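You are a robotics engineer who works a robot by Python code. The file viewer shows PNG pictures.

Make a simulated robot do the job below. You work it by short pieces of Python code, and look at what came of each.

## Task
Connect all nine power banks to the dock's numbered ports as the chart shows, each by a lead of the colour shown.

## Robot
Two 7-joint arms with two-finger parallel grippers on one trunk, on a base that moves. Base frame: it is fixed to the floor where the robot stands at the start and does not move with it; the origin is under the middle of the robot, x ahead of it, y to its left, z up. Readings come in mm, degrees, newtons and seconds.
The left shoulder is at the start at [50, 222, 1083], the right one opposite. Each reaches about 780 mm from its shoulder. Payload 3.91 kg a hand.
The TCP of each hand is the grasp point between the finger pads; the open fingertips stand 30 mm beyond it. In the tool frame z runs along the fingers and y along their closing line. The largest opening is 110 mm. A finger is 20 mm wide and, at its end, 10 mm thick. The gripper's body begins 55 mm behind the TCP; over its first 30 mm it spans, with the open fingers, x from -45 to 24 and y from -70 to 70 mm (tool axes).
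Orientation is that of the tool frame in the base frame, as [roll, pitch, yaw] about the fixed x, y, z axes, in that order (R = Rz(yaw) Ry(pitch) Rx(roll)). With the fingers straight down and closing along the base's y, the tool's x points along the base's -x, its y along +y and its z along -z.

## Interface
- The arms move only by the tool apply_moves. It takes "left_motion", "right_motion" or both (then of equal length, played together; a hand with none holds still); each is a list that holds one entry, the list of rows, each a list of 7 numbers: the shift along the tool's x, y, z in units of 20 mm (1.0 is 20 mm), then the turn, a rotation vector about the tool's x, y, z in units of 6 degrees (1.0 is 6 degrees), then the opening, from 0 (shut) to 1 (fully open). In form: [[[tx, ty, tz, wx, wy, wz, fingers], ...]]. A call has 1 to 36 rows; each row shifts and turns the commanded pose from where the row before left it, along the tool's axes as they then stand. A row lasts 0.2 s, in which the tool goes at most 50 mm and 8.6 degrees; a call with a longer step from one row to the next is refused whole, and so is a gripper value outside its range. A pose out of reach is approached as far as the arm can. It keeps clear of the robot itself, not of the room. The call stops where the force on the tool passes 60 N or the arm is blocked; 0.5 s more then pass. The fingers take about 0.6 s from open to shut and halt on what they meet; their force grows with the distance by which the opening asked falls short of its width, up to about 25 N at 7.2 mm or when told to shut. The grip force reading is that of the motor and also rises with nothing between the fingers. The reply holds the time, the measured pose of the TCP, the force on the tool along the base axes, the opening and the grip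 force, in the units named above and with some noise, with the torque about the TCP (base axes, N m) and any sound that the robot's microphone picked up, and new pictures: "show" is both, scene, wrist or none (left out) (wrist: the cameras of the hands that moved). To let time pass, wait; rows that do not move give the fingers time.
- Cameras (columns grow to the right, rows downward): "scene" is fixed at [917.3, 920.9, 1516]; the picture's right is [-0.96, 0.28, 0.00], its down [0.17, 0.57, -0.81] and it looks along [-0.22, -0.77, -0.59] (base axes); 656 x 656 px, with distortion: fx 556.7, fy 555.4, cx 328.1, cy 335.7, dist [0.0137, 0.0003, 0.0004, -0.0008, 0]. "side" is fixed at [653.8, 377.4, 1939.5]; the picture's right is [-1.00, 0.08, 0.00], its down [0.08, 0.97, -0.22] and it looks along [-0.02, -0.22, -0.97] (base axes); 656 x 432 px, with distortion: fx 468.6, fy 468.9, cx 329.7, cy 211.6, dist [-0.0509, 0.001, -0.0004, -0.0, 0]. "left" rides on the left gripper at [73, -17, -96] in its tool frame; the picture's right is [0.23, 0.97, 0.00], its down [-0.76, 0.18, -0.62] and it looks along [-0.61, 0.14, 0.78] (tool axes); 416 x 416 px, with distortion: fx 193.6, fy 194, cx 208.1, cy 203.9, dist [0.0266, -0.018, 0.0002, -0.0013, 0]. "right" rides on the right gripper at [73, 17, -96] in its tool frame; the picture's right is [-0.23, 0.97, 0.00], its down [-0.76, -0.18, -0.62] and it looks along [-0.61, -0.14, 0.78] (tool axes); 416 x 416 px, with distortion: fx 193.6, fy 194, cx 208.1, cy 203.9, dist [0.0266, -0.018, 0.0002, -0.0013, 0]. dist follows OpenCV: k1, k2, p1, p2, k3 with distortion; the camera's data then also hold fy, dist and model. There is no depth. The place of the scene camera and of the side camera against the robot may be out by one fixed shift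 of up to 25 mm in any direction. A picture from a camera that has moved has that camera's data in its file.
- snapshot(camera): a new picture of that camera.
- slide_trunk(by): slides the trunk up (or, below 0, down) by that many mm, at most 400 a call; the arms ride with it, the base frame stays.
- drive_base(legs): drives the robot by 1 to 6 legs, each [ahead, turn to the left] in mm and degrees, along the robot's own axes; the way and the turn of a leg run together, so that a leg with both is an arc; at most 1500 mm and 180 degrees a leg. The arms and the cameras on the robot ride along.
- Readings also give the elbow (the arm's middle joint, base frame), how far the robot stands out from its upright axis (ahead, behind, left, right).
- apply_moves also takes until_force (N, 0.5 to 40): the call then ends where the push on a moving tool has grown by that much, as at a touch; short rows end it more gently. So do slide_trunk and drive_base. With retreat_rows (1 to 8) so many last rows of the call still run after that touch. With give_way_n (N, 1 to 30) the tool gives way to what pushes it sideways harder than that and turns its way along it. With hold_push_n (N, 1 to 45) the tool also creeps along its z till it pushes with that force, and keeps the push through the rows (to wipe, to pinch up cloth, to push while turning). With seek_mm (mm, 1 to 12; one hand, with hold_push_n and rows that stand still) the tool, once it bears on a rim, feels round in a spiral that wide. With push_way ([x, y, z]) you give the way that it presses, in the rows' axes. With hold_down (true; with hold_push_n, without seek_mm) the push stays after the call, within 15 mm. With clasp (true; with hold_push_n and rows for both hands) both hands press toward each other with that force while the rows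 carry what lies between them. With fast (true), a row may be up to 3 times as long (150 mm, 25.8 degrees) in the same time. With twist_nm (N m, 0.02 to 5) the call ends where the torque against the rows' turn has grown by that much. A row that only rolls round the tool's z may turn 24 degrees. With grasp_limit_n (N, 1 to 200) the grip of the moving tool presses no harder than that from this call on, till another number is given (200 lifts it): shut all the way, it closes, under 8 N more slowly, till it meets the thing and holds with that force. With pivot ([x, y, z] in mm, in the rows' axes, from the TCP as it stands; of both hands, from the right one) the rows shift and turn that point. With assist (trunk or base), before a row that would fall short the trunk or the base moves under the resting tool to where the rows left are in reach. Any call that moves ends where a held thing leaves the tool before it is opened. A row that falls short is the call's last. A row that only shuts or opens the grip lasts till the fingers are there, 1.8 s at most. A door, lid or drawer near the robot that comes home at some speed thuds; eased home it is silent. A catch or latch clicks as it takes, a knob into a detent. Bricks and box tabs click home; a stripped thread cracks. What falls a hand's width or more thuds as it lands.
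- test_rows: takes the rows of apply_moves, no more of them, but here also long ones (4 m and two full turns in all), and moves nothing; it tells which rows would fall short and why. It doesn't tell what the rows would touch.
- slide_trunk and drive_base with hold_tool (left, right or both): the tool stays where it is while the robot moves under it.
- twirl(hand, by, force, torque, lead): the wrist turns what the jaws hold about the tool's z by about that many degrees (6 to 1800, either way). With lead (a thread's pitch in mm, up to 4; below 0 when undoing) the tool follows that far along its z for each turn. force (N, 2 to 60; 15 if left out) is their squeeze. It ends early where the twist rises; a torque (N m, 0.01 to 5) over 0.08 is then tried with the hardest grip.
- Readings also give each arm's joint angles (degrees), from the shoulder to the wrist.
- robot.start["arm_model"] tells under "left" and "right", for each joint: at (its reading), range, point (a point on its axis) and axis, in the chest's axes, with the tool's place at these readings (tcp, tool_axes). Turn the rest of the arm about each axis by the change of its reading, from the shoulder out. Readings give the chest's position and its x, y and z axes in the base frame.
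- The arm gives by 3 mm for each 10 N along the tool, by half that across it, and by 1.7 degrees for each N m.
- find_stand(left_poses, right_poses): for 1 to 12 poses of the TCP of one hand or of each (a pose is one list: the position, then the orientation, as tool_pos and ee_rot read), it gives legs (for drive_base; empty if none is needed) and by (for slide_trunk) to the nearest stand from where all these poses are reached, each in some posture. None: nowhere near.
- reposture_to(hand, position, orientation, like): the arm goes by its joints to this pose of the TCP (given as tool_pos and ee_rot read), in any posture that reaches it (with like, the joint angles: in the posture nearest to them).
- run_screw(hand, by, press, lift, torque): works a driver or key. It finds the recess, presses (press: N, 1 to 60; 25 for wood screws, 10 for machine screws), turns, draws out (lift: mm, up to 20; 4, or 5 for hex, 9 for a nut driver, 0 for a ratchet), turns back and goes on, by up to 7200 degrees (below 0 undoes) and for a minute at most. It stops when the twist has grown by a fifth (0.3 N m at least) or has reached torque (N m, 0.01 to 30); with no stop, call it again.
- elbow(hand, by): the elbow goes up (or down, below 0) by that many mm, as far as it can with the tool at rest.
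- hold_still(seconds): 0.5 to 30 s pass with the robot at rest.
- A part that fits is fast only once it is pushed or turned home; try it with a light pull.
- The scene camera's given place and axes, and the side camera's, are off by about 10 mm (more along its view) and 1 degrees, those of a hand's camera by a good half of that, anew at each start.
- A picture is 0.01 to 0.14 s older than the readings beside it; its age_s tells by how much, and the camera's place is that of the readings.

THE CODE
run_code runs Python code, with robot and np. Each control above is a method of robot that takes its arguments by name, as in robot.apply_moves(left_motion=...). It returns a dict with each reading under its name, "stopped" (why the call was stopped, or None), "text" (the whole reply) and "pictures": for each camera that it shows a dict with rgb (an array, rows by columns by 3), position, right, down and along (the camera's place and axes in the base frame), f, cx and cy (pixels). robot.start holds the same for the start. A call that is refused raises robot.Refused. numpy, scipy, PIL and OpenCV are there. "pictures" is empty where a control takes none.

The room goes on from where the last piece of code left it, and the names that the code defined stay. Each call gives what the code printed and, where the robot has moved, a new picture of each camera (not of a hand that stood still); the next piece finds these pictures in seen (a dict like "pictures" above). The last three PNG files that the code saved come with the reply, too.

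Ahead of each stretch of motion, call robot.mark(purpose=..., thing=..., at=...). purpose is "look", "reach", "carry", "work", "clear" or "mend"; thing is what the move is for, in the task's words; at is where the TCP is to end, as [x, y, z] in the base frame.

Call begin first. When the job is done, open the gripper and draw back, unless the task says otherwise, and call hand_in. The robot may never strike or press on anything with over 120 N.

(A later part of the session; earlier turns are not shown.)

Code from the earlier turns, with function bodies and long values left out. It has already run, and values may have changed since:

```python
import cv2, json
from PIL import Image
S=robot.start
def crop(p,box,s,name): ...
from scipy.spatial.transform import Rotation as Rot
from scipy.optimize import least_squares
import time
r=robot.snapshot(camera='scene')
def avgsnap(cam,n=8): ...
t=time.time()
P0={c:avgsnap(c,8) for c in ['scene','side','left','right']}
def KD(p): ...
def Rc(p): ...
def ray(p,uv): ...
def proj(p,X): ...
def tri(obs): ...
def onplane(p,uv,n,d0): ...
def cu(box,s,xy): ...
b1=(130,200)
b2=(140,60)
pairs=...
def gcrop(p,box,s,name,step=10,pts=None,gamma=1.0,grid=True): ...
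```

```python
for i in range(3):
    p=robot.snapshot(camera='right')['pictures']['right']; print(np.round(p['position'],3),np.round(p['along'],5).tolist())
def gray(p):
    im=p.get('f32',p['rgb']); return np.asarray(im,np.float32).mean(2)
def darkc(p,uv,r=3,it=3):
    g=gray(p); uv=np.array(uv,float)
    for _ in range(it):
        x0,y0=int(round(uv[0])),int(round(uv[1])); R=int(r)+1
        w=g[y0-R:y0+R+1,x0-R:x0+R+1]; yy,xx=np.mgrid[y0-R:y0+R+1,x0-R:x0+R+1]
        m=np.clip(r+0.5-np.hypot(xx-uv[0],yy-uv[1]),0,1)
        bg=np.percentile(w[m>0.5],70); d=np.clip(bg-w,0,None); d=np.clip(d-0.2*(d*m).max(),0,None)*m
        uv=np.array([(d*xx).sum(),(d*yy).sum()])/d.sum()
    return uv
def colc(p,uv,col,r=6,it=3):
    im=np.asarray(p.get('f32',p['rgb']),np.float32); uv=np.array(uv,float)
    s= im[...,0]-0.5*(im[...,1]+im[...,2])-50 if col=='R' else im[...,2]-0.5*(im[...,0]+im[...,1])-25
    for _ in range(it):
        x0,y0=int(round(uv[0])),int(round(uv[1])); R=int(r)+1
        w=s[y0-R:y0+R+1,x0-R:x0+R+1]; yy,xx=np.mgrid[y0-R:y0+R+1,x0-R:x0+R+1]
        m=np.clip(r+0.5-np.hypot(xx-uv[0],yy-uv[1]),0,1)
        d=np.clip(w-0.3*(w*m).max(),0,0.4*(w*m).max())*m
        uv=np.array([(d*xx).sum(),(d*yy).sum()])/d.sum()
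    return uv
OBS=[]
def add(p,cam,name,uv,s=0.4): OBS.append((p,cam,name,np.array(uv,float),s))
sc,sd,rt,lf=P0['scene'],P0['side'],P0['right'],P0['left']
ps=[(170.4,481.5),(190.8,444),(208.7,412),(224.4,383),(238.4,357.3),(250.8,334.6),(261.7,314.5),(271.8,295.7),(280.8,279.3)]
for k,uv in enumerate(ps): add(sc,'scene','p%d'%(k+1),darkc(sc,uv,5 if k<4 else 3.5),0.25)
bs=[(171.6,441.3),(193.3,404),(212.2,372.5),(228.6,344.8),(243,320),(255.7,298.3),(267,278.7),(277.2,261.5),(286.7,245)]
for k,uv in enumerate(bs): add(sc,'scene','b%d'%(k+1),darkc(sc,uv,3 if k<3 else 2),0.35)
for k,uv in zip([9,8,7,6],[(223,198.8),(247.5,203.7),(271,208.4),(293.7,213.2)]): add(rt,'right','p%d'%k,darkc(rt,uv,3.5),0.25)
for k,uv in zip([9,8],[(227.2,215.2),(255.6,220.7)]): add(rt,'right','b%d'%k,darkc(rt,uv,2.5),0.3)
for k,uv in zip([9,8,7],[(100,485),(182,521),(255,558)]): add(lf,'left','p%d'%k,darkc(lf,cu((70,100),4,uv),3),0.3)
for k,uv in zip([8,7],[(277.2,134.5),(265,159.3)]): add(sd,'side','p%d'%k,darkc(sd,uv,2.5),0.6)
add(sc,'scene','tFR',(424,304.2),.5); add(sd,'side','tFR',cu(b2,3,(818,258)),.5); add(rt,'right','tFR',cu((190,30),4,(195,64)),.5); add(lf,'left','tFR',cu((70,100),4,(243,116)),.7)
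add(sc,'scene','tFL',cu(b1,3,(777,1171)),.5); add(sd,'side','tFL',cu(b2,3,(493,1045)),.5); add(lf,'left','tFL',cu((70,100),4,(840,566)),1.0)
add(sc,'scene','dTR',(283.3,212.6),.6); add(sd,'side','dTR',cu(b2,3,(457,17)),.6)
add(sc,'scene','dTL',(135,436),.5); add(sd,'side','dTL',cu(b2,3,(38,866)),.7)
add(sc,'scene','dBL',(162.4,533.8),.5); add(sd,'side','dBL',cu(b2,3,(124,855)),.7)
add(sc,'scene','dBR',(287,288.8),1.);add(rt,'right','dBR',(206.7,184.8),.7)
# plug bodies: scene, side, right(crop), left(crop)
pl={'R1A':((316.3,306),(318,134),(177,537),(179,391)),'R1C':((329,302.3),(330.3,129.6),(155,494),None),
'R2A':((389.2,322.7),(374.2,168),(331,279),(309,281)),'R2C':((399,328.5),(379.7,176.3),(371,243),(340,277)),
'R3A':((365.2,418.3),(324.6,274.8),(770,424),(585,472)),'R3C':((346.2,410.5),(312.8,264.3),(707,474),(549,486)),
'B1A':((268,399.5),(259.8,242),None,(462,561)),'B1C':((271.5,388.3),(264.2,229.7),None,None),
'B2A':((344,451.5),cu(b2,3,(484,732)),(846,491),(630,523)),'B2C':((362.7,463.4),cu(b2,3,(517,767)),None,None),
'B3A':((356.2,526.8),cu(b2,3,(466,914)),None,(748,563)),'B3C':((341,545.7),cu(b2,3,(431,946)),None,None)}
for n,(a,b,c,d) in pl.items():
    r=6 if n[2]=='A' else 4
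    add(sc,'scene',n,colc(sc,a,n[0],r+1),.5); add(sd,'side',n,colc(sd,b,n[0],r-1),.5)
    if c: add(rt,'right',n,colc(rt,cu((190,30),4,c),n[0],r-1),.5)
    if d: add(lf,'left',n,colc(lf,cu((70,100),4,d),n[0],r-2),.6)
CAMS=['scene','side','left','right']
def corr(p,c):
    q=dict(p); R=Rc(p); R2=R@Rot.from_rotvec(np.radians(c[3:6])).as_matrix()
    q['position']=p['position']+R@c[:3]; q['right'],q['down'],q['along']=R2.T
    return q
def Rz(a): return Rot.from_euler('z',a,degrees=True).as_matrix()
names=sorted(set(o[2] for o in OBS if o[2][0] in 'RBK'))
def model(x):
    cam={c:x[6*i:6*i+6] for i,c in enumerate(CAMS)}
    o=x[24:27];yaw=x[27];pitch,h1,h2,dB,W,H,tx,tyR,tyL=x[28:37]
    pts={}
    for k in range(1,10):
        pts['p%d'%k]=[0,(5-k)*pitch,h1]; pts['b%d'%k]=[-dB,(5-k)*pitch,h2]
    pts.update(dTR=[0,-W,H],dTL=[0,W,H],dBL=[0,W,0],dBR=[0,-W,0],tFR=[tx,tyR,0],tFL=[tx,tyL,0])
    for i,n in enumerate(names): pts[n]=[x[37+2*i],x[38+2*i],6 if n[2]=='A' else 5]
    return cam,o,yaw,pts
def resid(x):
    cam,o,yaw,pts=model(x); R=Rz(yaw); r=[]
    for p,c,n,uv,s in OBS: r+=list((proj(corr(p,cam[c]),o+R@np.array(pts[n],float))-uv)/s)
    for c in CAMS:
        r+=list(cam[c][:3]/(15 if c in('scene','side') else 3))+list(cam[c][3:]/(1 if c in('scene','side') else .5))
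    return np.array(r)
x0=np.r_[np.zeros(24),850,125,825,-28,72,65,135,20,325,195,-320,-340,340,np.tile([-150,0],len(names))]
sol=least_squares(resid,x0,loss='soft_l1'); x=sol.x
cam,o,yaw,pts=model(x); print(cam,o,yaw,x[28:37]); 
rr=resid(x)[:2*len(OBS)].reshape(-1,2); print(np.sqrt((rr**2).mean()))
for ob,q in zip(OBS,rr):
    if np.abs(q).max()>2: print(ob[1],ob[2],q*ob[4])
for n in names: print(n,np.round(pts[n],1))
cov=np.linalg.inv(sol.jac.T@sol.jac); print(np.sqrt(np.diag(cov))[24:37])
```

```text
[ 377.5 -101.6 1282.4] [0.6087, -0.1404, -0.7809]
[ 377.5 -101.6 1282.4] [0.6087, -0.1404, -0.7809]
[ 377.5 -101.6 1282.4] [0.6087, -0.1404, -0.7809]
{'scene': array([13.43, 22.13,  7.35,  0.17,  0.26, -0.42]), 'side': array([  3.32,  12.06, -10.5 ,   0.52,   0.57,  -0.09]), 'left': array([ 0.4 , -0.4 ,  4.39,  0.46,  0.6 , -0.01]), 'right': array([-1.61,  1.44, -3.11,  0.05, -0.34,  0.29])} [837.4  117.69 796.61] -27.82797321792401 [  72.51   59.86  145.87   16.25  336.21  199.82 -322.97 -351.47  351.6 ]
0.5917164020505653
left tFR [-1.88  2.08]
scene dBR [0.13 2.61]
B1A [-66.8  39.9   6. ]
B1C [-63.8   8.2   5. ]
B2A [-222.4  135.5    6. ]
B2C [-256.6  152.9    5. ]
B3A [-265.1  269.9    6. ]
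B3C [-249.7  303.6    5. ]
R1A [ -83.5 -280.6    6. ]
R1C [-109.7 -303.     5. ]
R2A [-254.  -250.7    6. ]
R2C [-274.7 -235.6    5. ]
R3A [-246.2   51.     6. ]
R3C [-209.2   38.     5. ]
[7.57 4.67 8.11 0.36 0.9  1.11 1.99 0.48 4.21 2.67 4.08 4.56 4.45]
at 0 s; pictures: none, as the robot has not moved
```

```python
CAL={c:cam[c].copy() for c in CAMS}; O=o.copy(); YAW=yaw
def T2B(v): return O+np.asarray(v,float)@Rz(YAW).T
def B2T(X): return (np.asarray(X,float)-O)@Rz(YAW)
scC,sdC=corr(sc,CAL['scene']),corr(sd,CAL['side'])
gcrop(sc,(420,230,656,570),3,'a.png',20)
gcrop(sd,(420,60,656,300),4,'b.png',20)
gcrop(sc,(60,500,420,656),3,'c.png',20)
print(B2T([0,0,0]))
AM=S['arm_model']
def fk(h,q,allp=False):
    m=AM[h]; R=np.eye(3); t=np.zeros(3); P=[];A=[]
    for i in range(7):
        a=np.array(m['axis'][i]);a=a/np.linalg.norm(a); p=np.array(m['point'][i])
        P.append(R@p+t);A.append(R@a)
        th=np.radians(q[i]-m['at'][i]); K=np.array([[0,-a[2],a[1]],[a[2],0,-a[0]],[-a[1],a[0],0]])
        Ri=np.eye(3)+np.sin(th)*K+(1-np.cos(th))*K@K
        t=R@(p-Ri@p)+t; R=R@Ri
    tcp=R@np.array(m['tcp'])+t; Rt=R@np.array(m['tool_axes']).T
    return (tcp,Rt,np.array(P),np.array(A)) if allp else (tcp,Rt)
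for h in ['left','right']:
    a=fk(h,np.zeros(7),True); print(h);[print(v) for v in a]
```

```text
[-685.62 -494.99 -796.61]
left
[  50.14  222.33 -775.6 ]
[[-1.  0.  0.]
 [ 0.  1.  0.]
 [-0.  0. -1.]]
[[  50.    157.8     0.  ]
 [  50.    222.2     0.  ]
 [  50.01  222.28  -89.27]
 [  70.07  222.27 -297.62]
 [  50.02  222.29 -389.76]
 [  50.08  222.37 -585.6 ]
 [  50.1   222.36 -640.6 ]]
[[ 0. -1.  0.]
 [ 1.  0.  0.]
 [ 0. -0.  1.]
 [-0. -1. -0.]
 [-0. -0.  1.]
 [-0. -1. -0.]
 [-0. -0.  1.]]
right
[  50.03 -222.32 -775.59]
[[-1. -0. -0.]
 [-0.  1. -0.]
 [ 0. -0. -1.]]
[[  50.   -157.8     0.  ]
 [  50.   -222.2     0.  ]
 [  49.98 -222.25  -89.31]
 [  70.03 -222.23 -297.61]
 [  50.02 -222.29 -389.67]
 [  49.98 -222.23 -585.59]
 [  50.01 -222.3  -640.59]]
[[ 0. -1.  0.]
 [-1.  0. -0.]
 [ 0. -0. -1.]
 [-0. -1.  0.]
 [-0. -0. -1.]
 [-0. -1.  0.]
 [-0. -0. -1.]]
at 0 s; pictures: a.png, b.png, c.png
```

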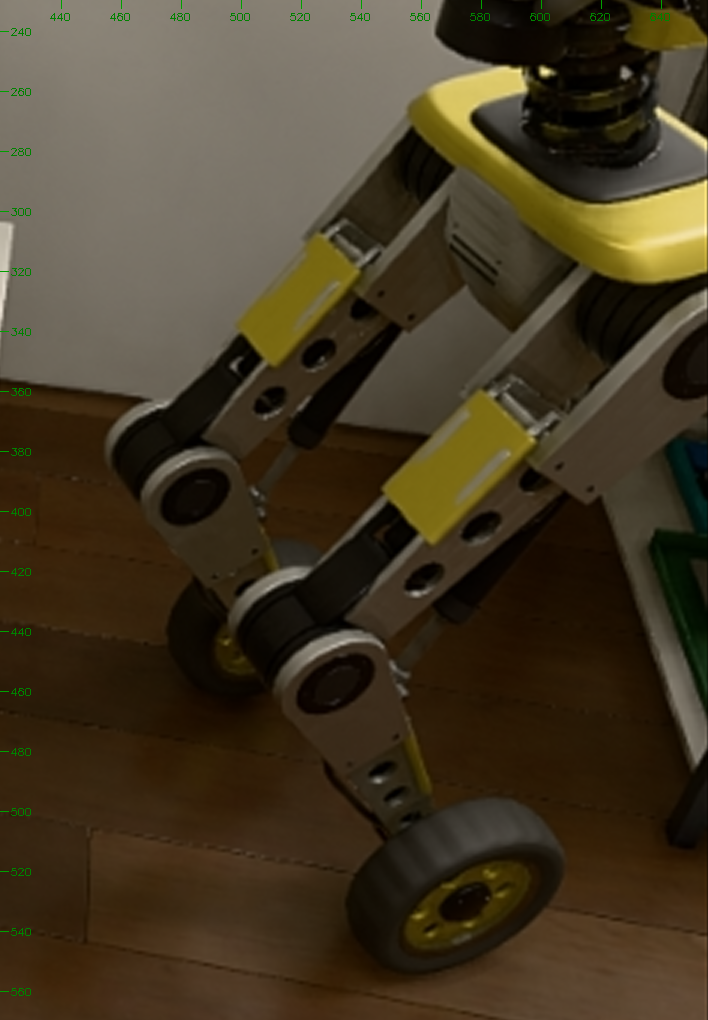

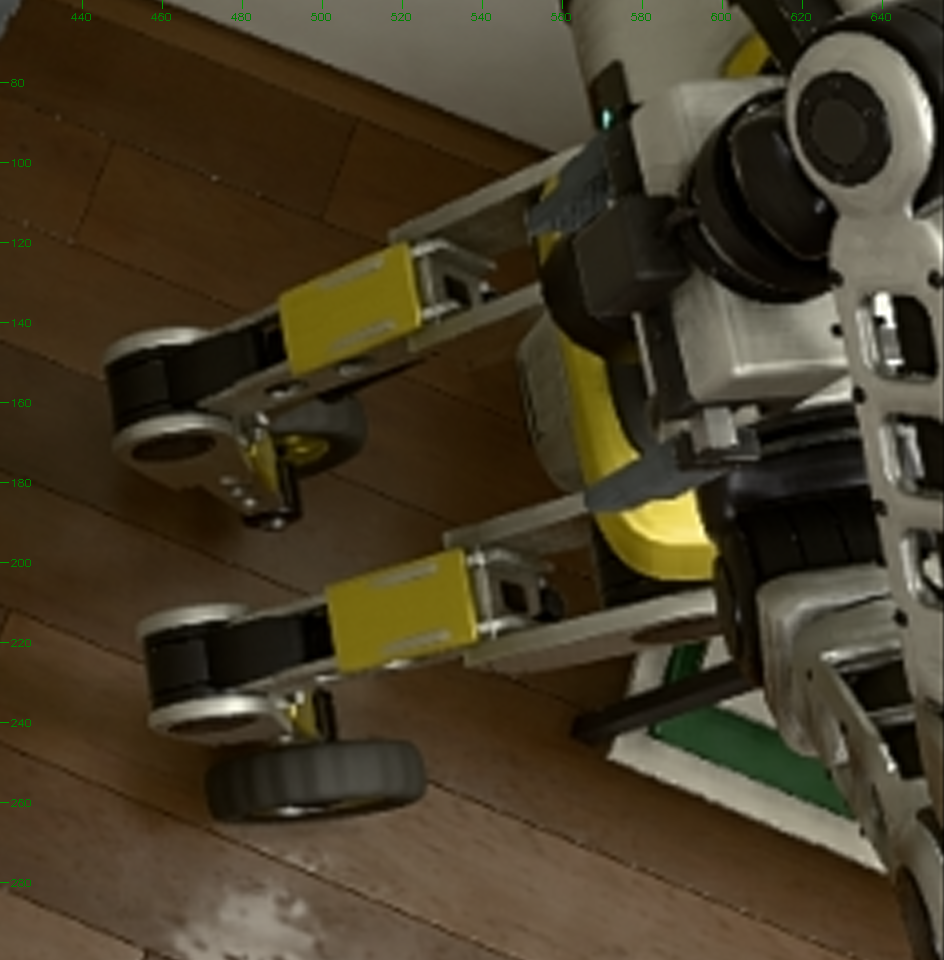

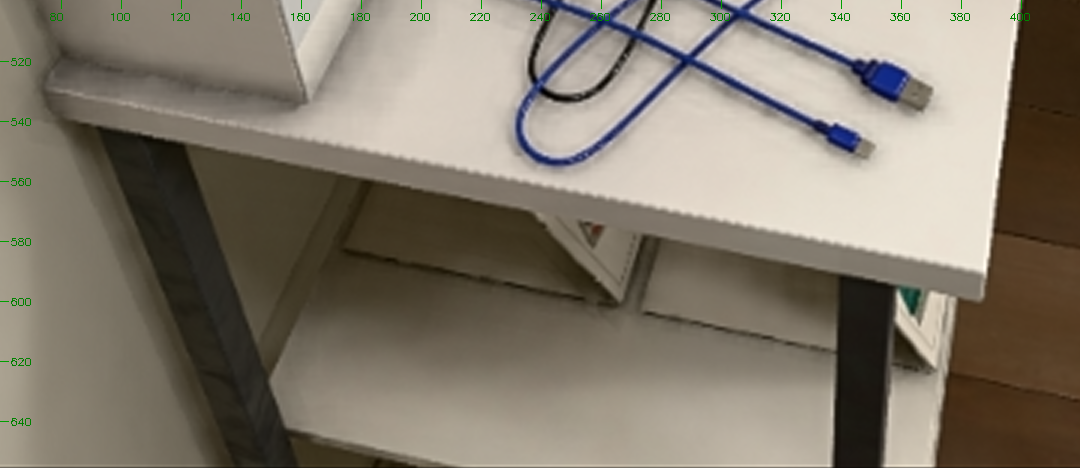

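```python
print('knee L',tri([(scC,(531.5,457.5)),(sdC,(473,240))]))
print('knee R',tri([(scC,(485,395)),(sdC,(462.5,170.5))]))
print('hub L',tri([(scC,(575,530)),(sdC,(498,262))]))
X=tri([(scC,(647,510)),(sdC,(565,244))]);print('cart foot',X,B2T(X[0]))
X=onplane(sdC,(572,249),[0,0,1],150);print('cart shelf corner',X,B2T(X))
X=onplane(sdC,(642,277),[0,0,1],150);print('cart shelf edge',X,B2T(X))
lfC=corr(lf,CAL['left'])
X=tri([(scC,(378,602)),(lfC,cu((70,100),4,(740,366)))]);print('shelf corner?',X,B2T(X[0]))
for nm,a,b in [('chartBL',(79,369),(120,279)),('chartTL',(6,146),(23,258))]:
    X=tri([(scC,a),(sdC,b)]);print(nm,X,B2T(X[0]))
print(onplane(sdC,(360,27),[0,0,1],0),B2T(onplane(sdC,(360,27),[0,0,1],0)),B2T(onplane(sdC,(450,60),[0,0,1],0)))
gcrop(sc,(360,0,656,240),4,'a.png',20)
gcrop(lf,(0,0,416,416),2.5,'b.png',20)
```

```text
knee L (array([141.26, 163.61, 422.65]), [array([0.5, 0.1]), array([-0.3, -0.2])])
knee R (array([138.92, -79.  , 421.08]), [array([-0.2,  0. ]), array([0.2, 0.1])])
hub L (array([-48.31, 212.43, 113.51]), [array([1. , 0.2]), array([-0.6, -0.3])])
cart foot (array([-398.39,  148.8 ,   -5.11]), [array([0.9, 0.1]), array([-0.5, -0.3])]) [-1107.4   -549.38  -801.72]
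cart shelf corner [-341.5  191.4  150. ] [-1076.98  -485.15  -646.61]
cart shelf edge [-604.91  325.25  150.  ] [-1372.4   -489.74  -646.61]
shelf corner? (array([661.19, 480.81, 546.19]), [array([9.2, 5.1]), array([-3. ,  1.9])]) [-325.34  238.87 -250.42]
chartBL (array([1061.63,  273.88, 1002.56]), [array([3.2, 0.6]), array([-2.2, -0.1])]) [125.38 242.81 205.95]
chartTL (array([1064.49,  273.14, 1306.19]), [array([-0.7, -0.3]), array([ 0.5, -0. ])]) [128.26 243.48 509.58]
[ 379.13 -957.98   -0.  ] [   96.87 -1165.2   -796.61] [ -356.38 -1172.8   -796.61]
at 0 s; pictures: a.png, b.png
```

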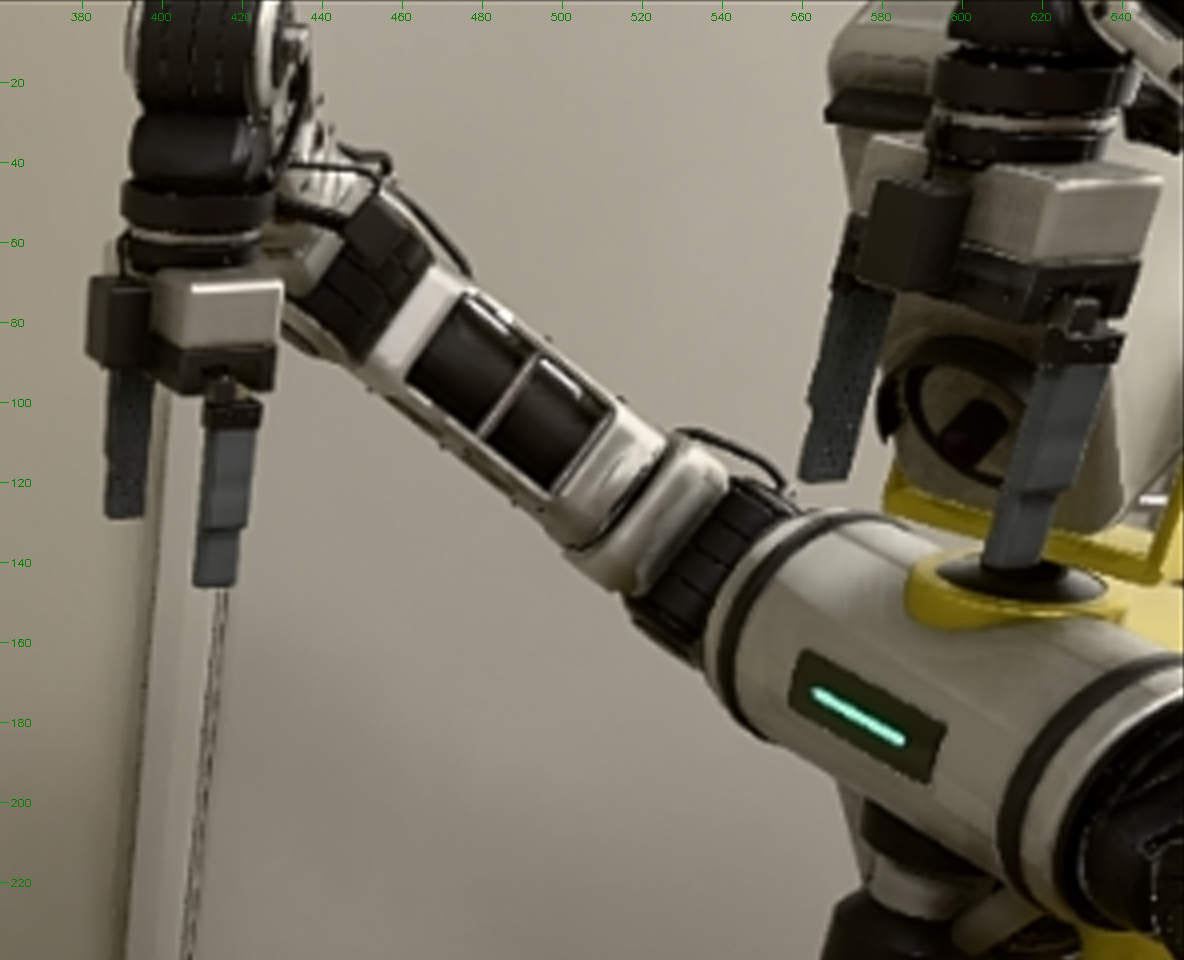

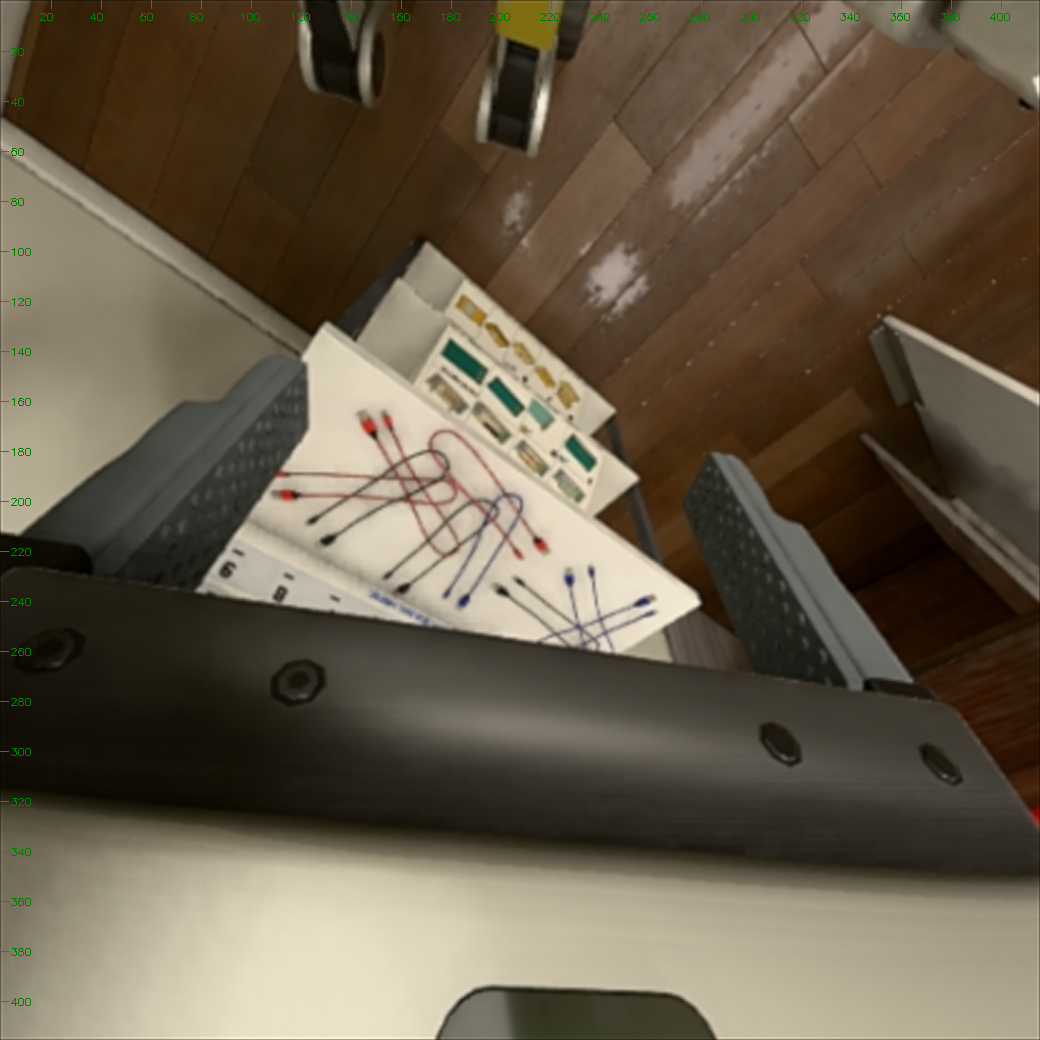

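```python
def ortho(p,box,s,z=6,name=None,step=20,gamma=1.0,pts=None):
    # box=(Xmin,Xmax,Ymin,Ymax) in table frame; picture: up=+X, left=+Y
    X0,X1,Y0,Y1=box; H=int((X1-X0)*s);W=int((Y1-Y0)*s)
    jj,ii=np.meshgrid(np.arange(W),np.arange(H))
    G=np.c_[(X1-ii/s).ravel(),(Y1-jj/s).ravel(),np.full(W*H,z)]
    uv=proj(p,T2B(G)).astype(np.float32).reshape(H,W,2)
    c=cv2.remap(np.asarray(p.get('f32',p['rgb']),np.float32),uv[...,0],uv[...,1],cv2.INTER_CUBIC)
    c=(255*(np.clip(c,0,255)/255)**gamma).astype(np.uint8).copy()
    for X in range(int(np.ceil(X0/step))*step,int(X1),step):
        i=int((X1-X)*s); cv2.line(c,(0,i),(8,i),(0,160,0),1); cv2.putText(c,str(X),(10,i+4),0,0.35,(0,130,0),1)
    for Y in range(int(np.ceil(Y0/step))*step,int(Y1),step):
        j=int((Y1-Y)*s); cv2.line(c,(j,0),(j,8),(0,160,0),1); cv2.putText(c,str(Y),(j-12,20),0,0.35,(0,130,0),1)
    if pts is not None:
        for q in pts: cv2.circle(c,(int((Y1-q[1])*s*16),int((X1-q[0])*s*16)),28,(0,255,0),-1,cv2.LINE_AA,4)
    if name: Image.fromarray(c).save(name)
    return c
ortho(scC,(-340,20,-360,360),2,name='a.png',step=40)
ortho(sdC,(-340,20,-360,360),2,name='b.png',step=40)
for uv in [(355,127),(349,133),(362,161),(345,174)]:
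    print(uv,[B2T(onplane(lfC,uv,[0,0,1],z))[:2] for z in (0,400,800)])
# gripper rail from the right camera
def toolpose(r,h): return np.array(r[h+'_tool_pos'],float),Rot.from_euler('xyz',r[h+'_ee_rot'],degrees=True).as_matrix()
for h in ['left','right']:
    t,R=toolpose(S,h); p=P0[h]; print(h,(p['position']-t)@R, (R.T@Rc(p)).T)
gcrop(rt,(0,120,416,340),3,'c.png',20,gamma=0.6)
```

```text
(355, 127) [array([-958.05,  719.83]), array([-851.69,  417.32]), array([-745.33,  114.81])]
(349, 133) [array([-912.81,  729.01]), array([-819.83,  423.79]), array([-726.85,  118.57])]
(362, 161) [array([-882.57, 1012.05]), array([-798.53,  623.14]), array([-714.49,  234.24])]
(345, 174) [array([-746.06, 1024.64]), array([-702.38,  632.01]), array([-658.7 ,  239.38])]
left [ 72.96 -17.97 -97.93] [[ 0.22  0.97  0.  ]
 [-0.76  0.18 -0.62]
 [-0.61  0.14  0.78]]
right [ 71.43  16.57 -94.6 ] [[-0.23  0.97 -0.  ]
 [-0.76 -0.18 -0.62]
 [-0.61 -0.14  0.78]]
at 0 s; pictures: a.png, b.png, c.png
```

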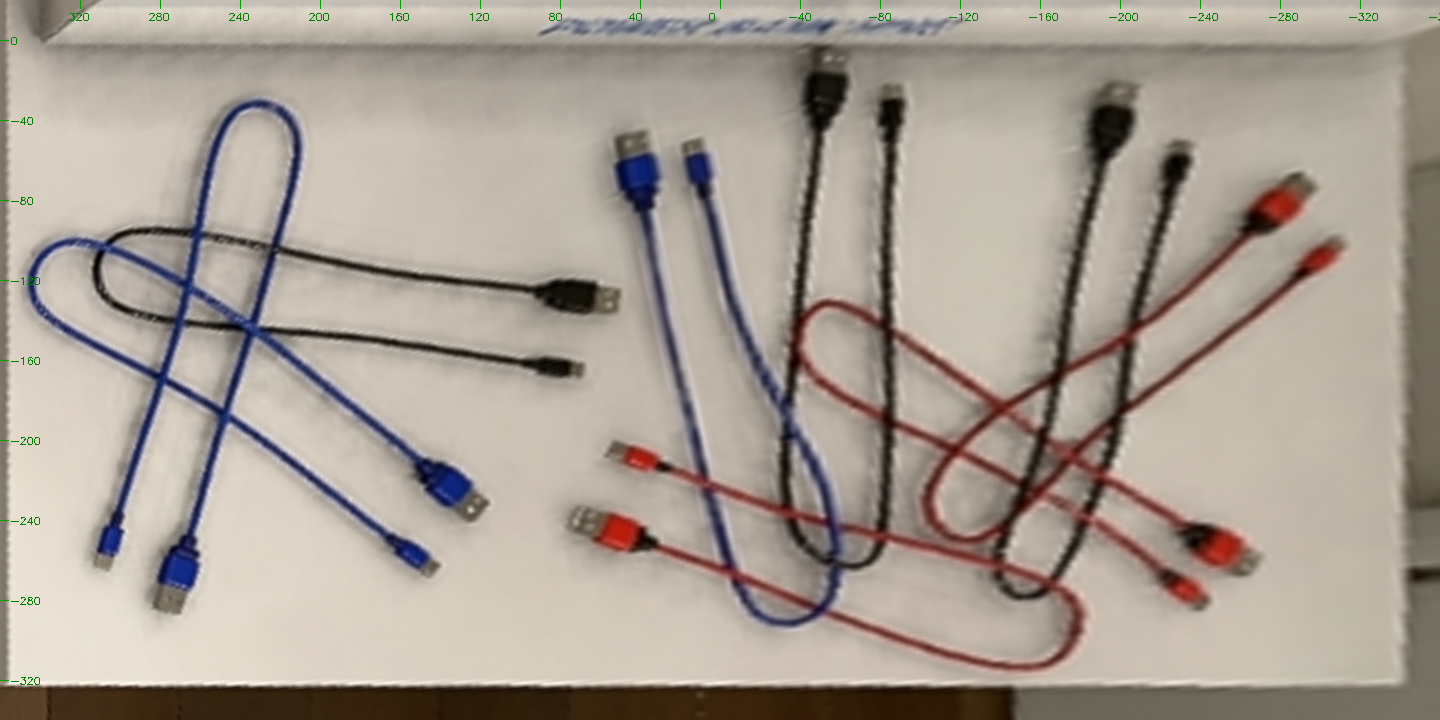

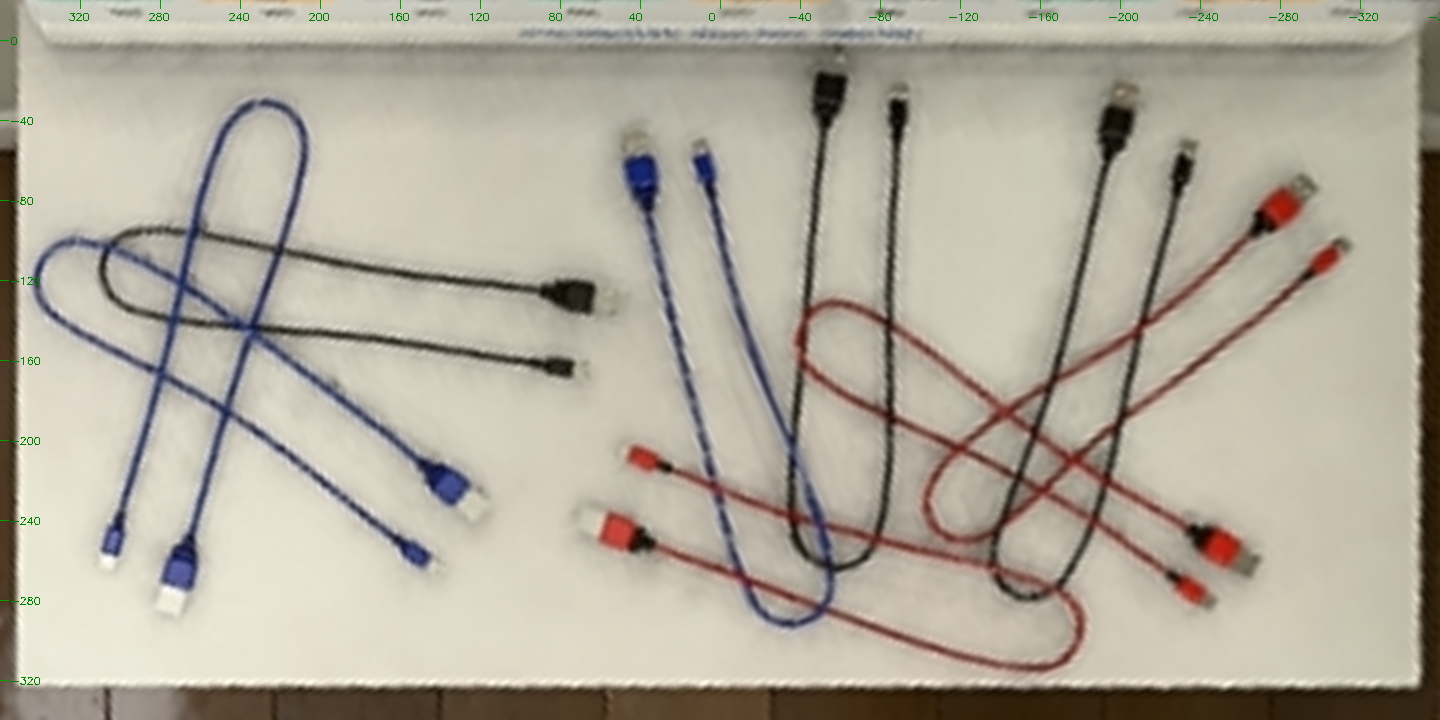

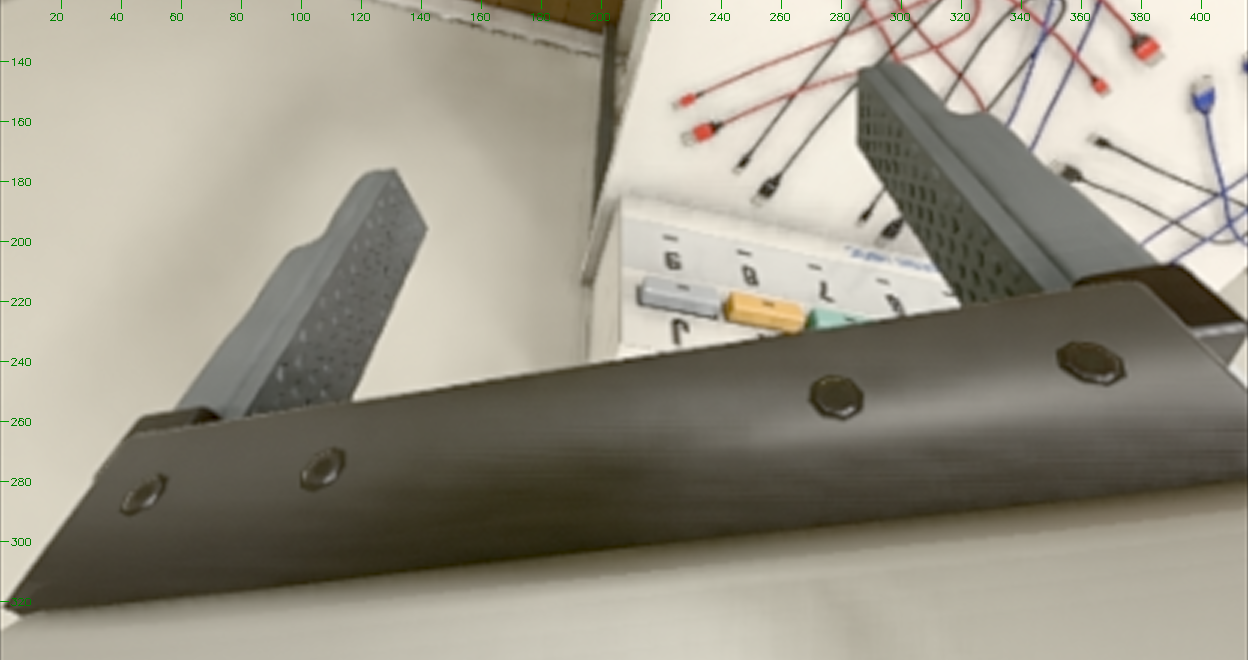

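```python
LIM=np.array(AM['left']['range'],float)
R0=np.diag([-1.,1,-1])
def ik_all(h,pos,R,n=72):
    s=1 if h=='left' else -1
    sh=np.array([50,222.25*s,0]); d=pos-R[:,2]*190-sh; L=np.linalg.norm(d)
    a=np.hypot(20,297.6);b=np.hypot(20,288.); c=(L*L-a*a-b*b)/(2*a*b)
    if abs(c)>1: return np.zeros((0,7)),np.zeros((0,3))
    q4=np.arccos(c)+np.arctan2(20,297.6)+np.arctan2(20,288.)
    R4=Rot.from_euler('y',-q4); E=np.array([20,0,-297.6]); w=E+R4.apply([-20,0,-288.])
    ax=np.cross(w,d); Ra=Rot.from_rotvec(ax/np.linalg.norm(ax)*np.arccos(np.clip(w@d/L/L,-1,1)))
    Rs=Rot.from_rotvec(np.outer(np.arange(n)*2*np.pi/n,d/L))*Ra
    e=Rs.as_euler('YXZ',degrees=True); Rw=(Rs*R4).inv()*Rot.from_matrix(R@R0.T); f=Rw.as_euler('ZYZ',degrees=True)
    el=sh+Rs.apply(E); out=[];els=[]
    wrap=lambda v:(v+180)%360-180
    for e_ in (e,np.c_[e[:,0]+180,180-e[:,1],e[:,2]+180]):
        for f_ in (f,np.c_[f[:,0]+180,-f[:,1],f[:,2]+180]):
            q=wrap(np.c_[-e_[:,0],s*e_[:,1],s*e_[:,2],np.full(n,np.degrees(q4)),s*f_[:,0],-f_[:,1],s*f_[:,2]])
            out.append(q);els.append(el)
    q=np.vstack(out);el=np.vstack(els); ok=((q>=LIM[:,0])&(q<=LIM[:,1])).all(1)
    return q[ok],el[ok]
def margin(q): return np.minimum(q-LIM[:,0],LIM[:,1]-q).min(-1)
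t,R=fk('right',AM['right']['at']); q,el=ik_all('right',t,R,360); print(q[np.argmin(np.abs(q-AM['right']['at']).sum(1))])
def Rtool(psi,th):
    c,s=np.cos(np.radians(psi)),np.sin(np.radians(psi)); ct,st=np.cos(np.radians(th)),np.sin(np.radians(th))
    f=np.array([c,s,0]);l=np.array([-s,c,0]);u=np.array([0,0,1.])
    return np.c_[-st*u-ct*f,l,st*f-ct*u]
PL={'B3C':(-250,304,166),'B3A':(-265,270,166),'B2A':(-222,136,-128),'B2C':(-257,153,-125),'K3A':(-128,74,-95),'K3C':(-163,80,-97),
'R3A':(-246,51,73),'R3C':(-209,38,73),'B1A':(-67,40,11),'B1C':(-64,8,13),'K2A':(-25,-54,-5),'K2C':(-34,-88,-2),'K1A':(-42,-198,-13),'K1C':(-64,-231,-14),
'R1A':(-83,-281,-47),'R1C':(-110,-303,-52),'R2A':(-254,-251,-120),'R2C':(-275,-236,-124)}
TH={'A':35,'C':18}
def best(h,tip,psi,th,stand,zc):
    R=Rtool(psi,th); p=np.array(tip,float)-30*R[:,2]+[0,0,O[2]]-[stand[0],stand[1],zc]
    q,el=ik_all(h,p,R); ok=(q[:,5]<0)&(el[:,2]+zc>O[2]+110)&(el[:,1]*(1 if h=='left' else -1)>130)
    if not ok.any(): return -1,None
    m=margin(q[ok]); i=m.argmax(); return m[i],q[ok][i]
for Xs,zc in [(-560,1084),(-560,1160),(-560,1230),(-600,1160),(-530,1200)]:
    print('---',Xs,zc)
    for h in ['left','right']:
        print(h,'pick',' '.join('%s:%d'%(n,best(h,(v[0],v[1],5),v[2],TH[n[2]],(Xs,0),zc)[0]) for n,v in PL.items()))
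        print('   port',[int(best(h,(-12,(5-k)*72.5,62),0,35,(Xs,0),zc)[0]) for k in range(1,10)],'bank',[int(best(h,(-28,(5-k)*72.5,146),0,18,(Xs,0),zc)[0]) for k in range(1,10)])
```

```text
[ 125.55   21.75  -88.56   68.26  -62.85  114.65 -126.89]
--- -560 1084
left pick B3C:26 B3A:23 B2A:36 B2C:17 K3A:43 K3C:34 R3A:-1 R3C:9 B1A:36 B1C:34 K2A:29 K2C:18 K1A:-1 K1C:-1 R1A:-1 R1C:-1 R2A:11 R2C:-1
   port [37, 35, 37, 42, 36, 23, -1, -1, -1] bank [38, 37, 39, 39, 33, 20, -1, -1, -1]
right pick B3C:-1 B3A:-1 B2A:-1 B2C:-1 K3A:-1 K3C:-1 R3A:15 R3C:29 B1A:35 B1C:37 K2A:40 K2C:42 K1A:32 K1C:38 R1A:29 R1C:33 R2A:8 R2C:13
   port [-1, -1, -1, 23, 36, 42, 37, 35, 37] bank [-1, -1, -1, 20, 33, 39, 39, 37, 38]
--- -560 1160
left pick B3C:26 B3A:26 B2A:43 B2C:24 K3A:50 K3C:40 R3A:-1 R3C:8 B1A:37 B1C:33 K2A:27 K2C:15 K1A:-1 K1C:-1 R1A:-1 R1C:-1 R2A:9 R2C:-1
   port [41, 39, 41, 45, 36, 22, -1, -1, -1] bank [42, 42, 42, 40, 34, 20, -1, -1, -1]
right pick B3C:-1 B3A:-1 B2A:-1 B2C:-1 K3A:-1 K3C:-1 R3A:23 R3C:35 B1A:34 B1C:36 K2A:42 K2C:45 K1A:39 K1C:44 R1A:32 R1C:38 R2A:8 R2C:15
   port [-1, -1, -1, 22, 36, 45, 41, 39, 41] bank [-1, -1, -1, 20, 34, 40, 42, 42, 42]
--- -560 1230
left pick B3C:25 B3A:23 B2A:50 B2C:33 K3A:60 K3C:48 R3A:2 R3C:14 B1A:38 B1C:31 K2A:24 K2C:11 K1A:-1 K1C:-1 R1A:-1 R1C:-1 R2A:-1 R2C:-1
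   port [48, 47, 48, 47, 34, 20, -1, -1, -1] bank [48, 46, 44, 43, 34, 20, -1, -1, -1]
right pick B3C:-1 B3A:-1 B2A:-1 B2C:-1 K3A:-1 K3C:-1 R3A:34 R3C:43 B1A:32 B1C:33 K2A:40 K2C:44 K1A:49 K1C:51 R1A:37 R1C:44 R2A:7 R2C:16
   port [-1, -1, -1, 20, 34, 47, 48, 47, 48] bank [-1, -1, -1, 20, 34, 43, 44, 46, 48]
--- -600 1160
left pick B3C:21 B3A:21 B2A:47 B2C:32 K3A:57 K3C:50 R3A:2 R3C:14 B1A:38 B1C:30 K2A:24 K2C:9 K1A:-1 K1C:-1 R1A:-1 R1C:-1 R2A:-1 R2C:-1
   port [51, 50, 51, 45, 33, 19, -1, -1, -1] bank [43, 44, 43, 42, 30, 16, -1, -1, -1]
right pick B3C:-1 B3A:-1 B2A:-1 B2C:-1 K3A:-1 K3C:-1 R3A:30 R3C:43 B1A:32 B1C:33 K2A:40 K2C:43 K1A:48 K1C:49 R1A:36 R1C:40 R2A:1 R2C:9
   port [-1, -1, -1, 19, 33, 45, 51, 50, 51] bank [-1, -1, -1, 16, 30, 42, 43, 44, 43]
--- -530 1200
left pick B3C:29 B3A:29 B2A:42 B2C:23 K3A:48 K3C:37 R3A:0 R3C:7 B1A:35 B1C:34 K2A:28 K2C:17 K1A:-1 K1C:-1 R1A:-1 R1C:-1 R2A:10 R2C:-1
   port [37, 36, 38, 43, 37, 23, -1, -1, -1] bank [40, 38, 40, 42, 36, 22, -1, -1, -1]
right pick B3C:-1 B3A:-1 B2A:-1 B2C:-1 K3A:-1 K3C:-1 R3A:24 R3C:34 B1A:35 B1C:37 K2A:42 K2C:46 K1A:38 K1C:41 R1A:33 R1C:36 R2A:13 R2C:19
   port [-1, -1, -1, 23, 37, 43, 38, 36, 37] bank [-1, -1, -1, 22, 36, 42, 40, 38, 40]
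at 0 s; pictures: none, as the robot has not moved
```

```python
def best(h,tip,psi,th,stand,zc,elmin=130):
    R=Rtool(psi,th); p=np.array(tip,float)-30*R[:,2]+[0,0,O[2]]-[stand[0],stand[1],zc]
    Rh=Rz(stand[2] if len(stand)>2 else 0); p=Rh.T@p; R=Rh.T@R
    q,el=ik_all(h,p,R); ok=(q[:,5]<0)&(el[:,2]+zc>O[2]+110)&(el[:,1]*(1 if h=='left' else -1)>elmin)
    if not ok.any(): return -1,None,None
    m=margin(q[ok]); i=m.argmax(); return m[i],q[ok][i],el[ok][i]
for h,n in [('left','R3A'),('left','R3C'),('right','R2A'),('right','R2C'),('left','B3A'),('left','B3C')]:
    v=PL[n]; print(h,n,best(h,(v[0],v[1],5),v[2],TH[n[2]],(-560,0),1230))
res=[]
for Xs in (-540,-570,-600,-640):
  for Ys in (-80,-40,0,40):
    for hd in (-10,0,10):
      for zc in (1160,1230):
        st=(Xs,Ys,hd); m=[]
        for h,n in [('left','R3A'),('left','R3C'),('right','R2A'),('right','R2C'),('left','B3A'),('left','B3C')]:
            v=PL[n]; m.append(best(h,(v[0],v[1],5),v[2],TH[n[2]],st,zc)[0])
        for h,k in [('left',1),('right',5),('right',9),('left',5)]: m.append(best(h,(-12,(5-k)*72.5,62),0,35,st,zc)[0])
        for h,k in [('left',1),('right',5),('right',9),('left',4)]: m.append(best(h,(-28,(5-k)*72.5,146),0,18,st,zc)[0])
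        res.append((min(m),st,zc,np.round(m)))
res.sort(key=lambda a:-a[0])
for a in res[:14]: print(a)
```

```text
left R3A (np.float64(2.236063876615617), array([  56.43,    0.85, -105.31,   89.11,   49.56, -110.82,  169.76]), array([ 295.27,  207.38, -169.08]))
left R3C (np.float64(14.311934356559277), array([  54.1 ,   10.18,  -92.36,   92.19,   47.36, -100.1 ,  157.69]), array([ 289.66,  255.17, -174.49]))
right R2A (np.float64(7.835907874139792), array([  86.87,   23.03, -138.46,   98.62,   89.35,  -74.96, -164.16]), array([ 327.84, -326.46,  -30.2 ]))
right R2C (np.float64(16.369875201508734), array([  84.05,   39.79, -130.63,  113.98,   72.64,  -68.86, -155.55]), array([ 285.76, -401.04,  -37.67]))
left B3A (np.float64(23.891099771019128), array([  66.05,   45.25, -104.61,   89.61,   91.47,  -88.28, -148.11]), array([251.99, 419.98, -95.24]))
left B3C (np.float64(25.445747808423363), array([  77.94,   56.58, -118.58,  102.4 ,   84.5 ,  -68.98, -146.55]), array([222.62, 460.98, -46.67]))
(np.float64(9.529543514020077), (-540, -80, 10), 1230, array([10., 19., 23., 24., 11., 10., 59., 34., 34., 37., 51., 34., 33., 45.]))
(np.float64(9.074866410524834), (-570, 0, 10), 1230, array([ 9., 20., 11., 19., 17., 20., 62., 45., 42., 20., 49., 42., 43., 31.]))
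(np.float64(8.908632712598035), (-540, -80, 0), 1230, array([ 9., 15., 16., 26., 15., 13., 49., 21., 42., 47., 50., 20., 43., 44.]))
(np.float64(8.851973119599322), (-570, -80, 0), 1230, array([ 9., 17., 10., 22., 11., 10., 57., 18., 50., 48., 52., 18., 46., 45.]))
(np.float64(8.319738143804784), (-600, -40, 10), 1160, array([ 8., 21., 11., 19., 12., 12., 62., 40., 41., 26., 46., 38., 43., 33.]))
(np.float64(8.063861751913578), (-570, -40, 10), 1230, array([ 8., 21., 15., 23., 12., 13., 64., 40., 41., 27., 49., 40., 41., 37.]))
(np.float64(7.867231502666144), (-640, 40, -10), 1230, array([ 8., 19.,  9.,  9., 21., 24., 59., 15., 52., 34., 48., 11., 47., 46.]))
(np.float64(7.503526559756864), (-600, -40, 10), 1230, array([13., 24.,  9., 19.,  8.,  9., 60., 38., 48., 23., 50., 38., 48., 33.]))
(np.float64(6.935118623982163), (-540, -40, -10), 1230, array([ 8.,  9.,  7., 17., 23., 22., 39., 15., 52., 43., 38., 14., 47., 36.]))
(np.float64(6.857007440442715), (-600, 0, 10), 1160, array([ 9., 20.,  7., 13., 17., 18., 60., 44., 42., 18., 46., 40., 42., 27.]))
(np.float64(6.548934726188747), (-600, 0, 10), 1230, array([11., 20.,  7., 15., 12., 15., 57., 45., 50., 15., 50., 43., 50., 26.]))
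(np.float64(6.52385456146817), (-570, -80, 10), 1230, array([10., 22., 17., 27.,  7.,  7., 67., 32., 40., 34., 51., 33., 40., 43.]))
(np.float64(6.020436095016123), (-640, 40, 0), 1230, array([13., 21.,  6.,  7., 16., 20., 62., 33., 68., 17., 49., 31., 50., 30.]))
(np.float64(5.5864606259798535), (-570, -40, 0), 1230, array([ 6., 16.,  8., 19., 17., 17., 53., 26., 50., 41., 49., 26., 48., 46.]))
at 0 s; pictures: none, as the robot has not moved
```

```python
LOG=[]
def rd(r):
    global LAST
    LAST=r; LOG.append({k:v for k,v in r.items() if k!='pictures'}); return r
p0=B2T([-1.6,3.6,0])[:2]; h0=np.radians(-YAW); tg=np.array([-562,-40.])
psi=np.radians(84); r1=70
a1=r1*np.array([np.sin(psi)-np.sin(h0),np.cos(h0)-np.cos(psi)])
Lr=np.linalg.solve(np.c_[[np.cos(psi),np.sin(psi)],[np.sin(psi),1-np.cos(psi)]],tg-p0-a1); print(Lr)
legs=[[float(r1*(psi-h0)),float(np.degrees(psi-h0))],[float(Lr[0]),0.],[float(Lr[1]*psi),float(-np.degrees(psi))]]; print(legs)
robot.mark(purpose='reach',thing='leads on the table before the dock',at=T2B([-115,-160,535]).tolist())
r=rd(robot.slide_trunk(by=140)); print(r['text'])
V1={c:avgsnap(c,3) for c in ['left','right']}; V1r=r
r=rd(robot.drive_base(legs=legs)); print(r['text'])
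print(B2T(list(r['robot x, y, heading'][:2])+[0]))
```

```text
[352.22  53.25]
[[68.62707704059629, 56.172026782075996], [352.21533950327506, 0.0], [78.0643508253611, -84.0]]
time: 2.2
left_tool_pos: [238.0, 146.9, 1398.8]
left_ee_rot: [-180.0, 0.0, -179.9]
left_force: [0.5, -0.7, -0.6]
left_wrist_torque: [0.0, 0.0, -0.01]
left_grip_width: 110.1
left_grip_force: 0.1
left_joint angles: [156.2, 36.9, -94.5, 96.7, -29.5, 115.2, -107.5]
left_elbow: [152.5, 384.0, 1450.0]
right_tool_pos: [450.8, -119.6, 1325.0]
right_ee_rot: [179.9, 0.0, 180.0]
right_force: [0.2, 0.3, 0.0]
right_wrist_torque: [0.0, -0.01, 0.0]
right_grip_width: 110.0
right_grip_force: 0.0
right_joint angles: [124.9, 21.7, -87.4, 68.2, -63.7, 115.3, -126.6]
right_elbow: [281.0, -314.9, 1384.8]
trunk travel left (down, up): [-465.0, 17.0]
robot x, y, heading: [-1.6, 3.6, -0.0]
stands out: [498.0, 293.0, 448.0, 378.0]
chest position: [0.8, -0.1, 1222.2]
chest axes: [[1.0, 0.0, -0.0003], [0.0, 1.0, 0.0], [0.0003, 0.0, 1.0]]
time: 13.5
left_tool_pos: [491.5, 533.2, 1397.7]
left_ee_rot: [180.0, 0.0, -169.6]
left_force: [-0.3, 0.0, -0.5]
left_wrist_torque: [-0.04, 0.01, -0.02]
left_grip_width: 110.1
left_grip_force: 0.0
left_joint angles: [156.1, 36.8, -94.3, 96.7, -29.5, 115.3, -107.5]
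left_elbow: [363.9, 750.5, 1447.5]
right_tool_pos: [748.3, 310.6, 1326.7]
right_ee_rot: [179.9, 0.1, -169.7]
right_force: [0.5, -0.5, -0.6]
right_wrist_torque: [0.01, -0.01, 0.01]
right_grip_width: 110.0
right_grip_force: 0.0
right_joint angles: [124.9, 21.6, -87.2, 68.0, -63.7, 115.4, -126.6]
right_elbow: [618.1, 89.7, 1382.8]
trunk travel left (down, up): [-464.0, 19.0]
robot x, y, heading: [283.7, 348.6, 10.2]
stands out: [498.0, 293.0, 448.0, 378.0]
chest position: [283.0, 345.8, 1220.8]
chest axes: [[0.9837, 0.1801, 0.0], [-0.1801, 0.9837, 0.0], [0.0, 0.0, 1.0]]
stops so far: 1
stopped in leg 3: the robot was blocked (the scanner: something stands in the base's way); the commanded pose is now the measured one
[-597.46  -54.27 -796.61]
at 13 s; pictures: scene, right, left, side
```

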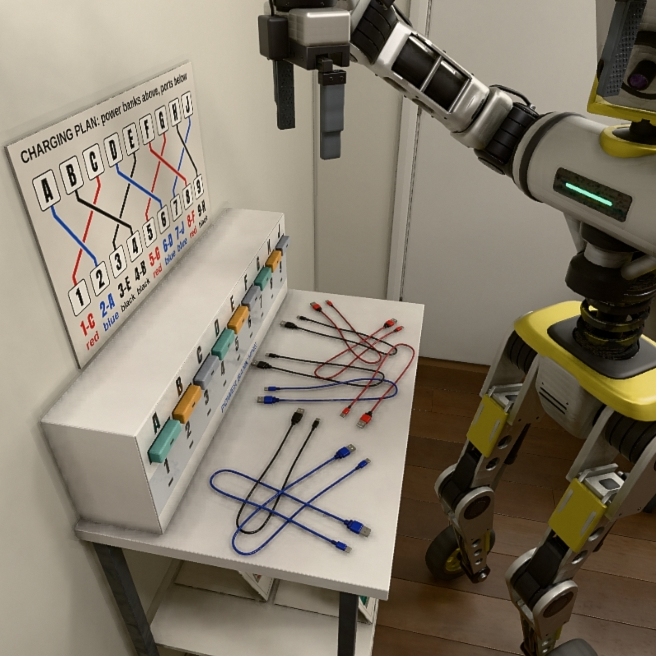

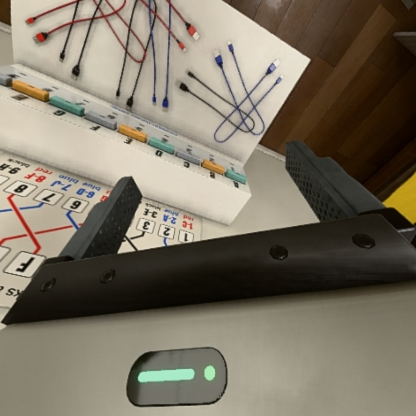

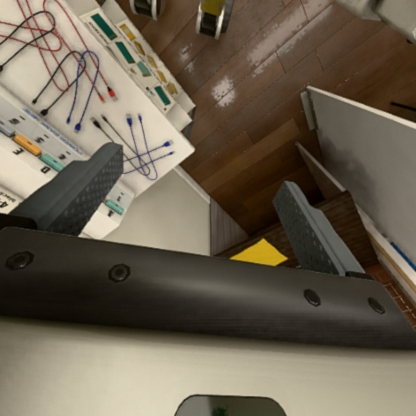

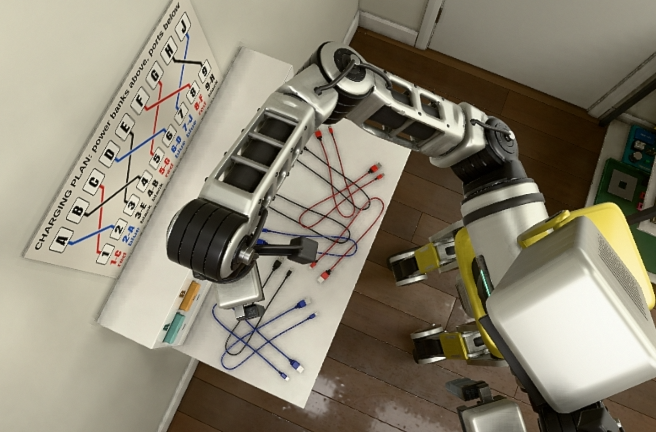

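```python
V2={c:avgsnap(c,3) for c in ['left','right','scene','side']}; V2r=LAST
for r_,V in ((S,P0),(V1r,V1),(V2r,V2)):
  for h in ['left','right']:
    t,R=toolpose(r_,h); p=V[h]; print(h,(p['position']-t)@R, np.degrees(Rot.from_matrix((toolpose(S,h)[1].T@Rc(P0[h])).T@(R.T@Rc(p))).as_rotvec()))
gcrop(V2['scene'],(380,420,600,656),4,'a.png',20,gamma=0.7)
gcrop(V2['side'],(340,210,500,390),5,'b.png',20,gamma=0.7)
q=corr(V2['right'],CAL['right'])
gcrop(V2['right'],(0,0,330,240),4,'c.png',20,pts=proj(q,T2B(np.array(list(pts.values())))))
```

```text
left [ 72.96 -17.97 -97.93] [-0.  0. -0.]
right [ 71.43  16.57 -94.6 ] [0. 0. 0.]
left [ 73.23 -19.17 -96.8 ] [-0.11  0.08 -0.17]
right [ 71.6   17.57 -96.07] [-0.02 -0.05  0.06]
left [ 72.75 -17.45 -99.  ] [-0.11  0.03 -0.09]
right [ 73.46  16.7  -96.5 ] [ 0.06 -0.01  0.08]
at 13 s; pictures: a.png, b.png, c.png
```

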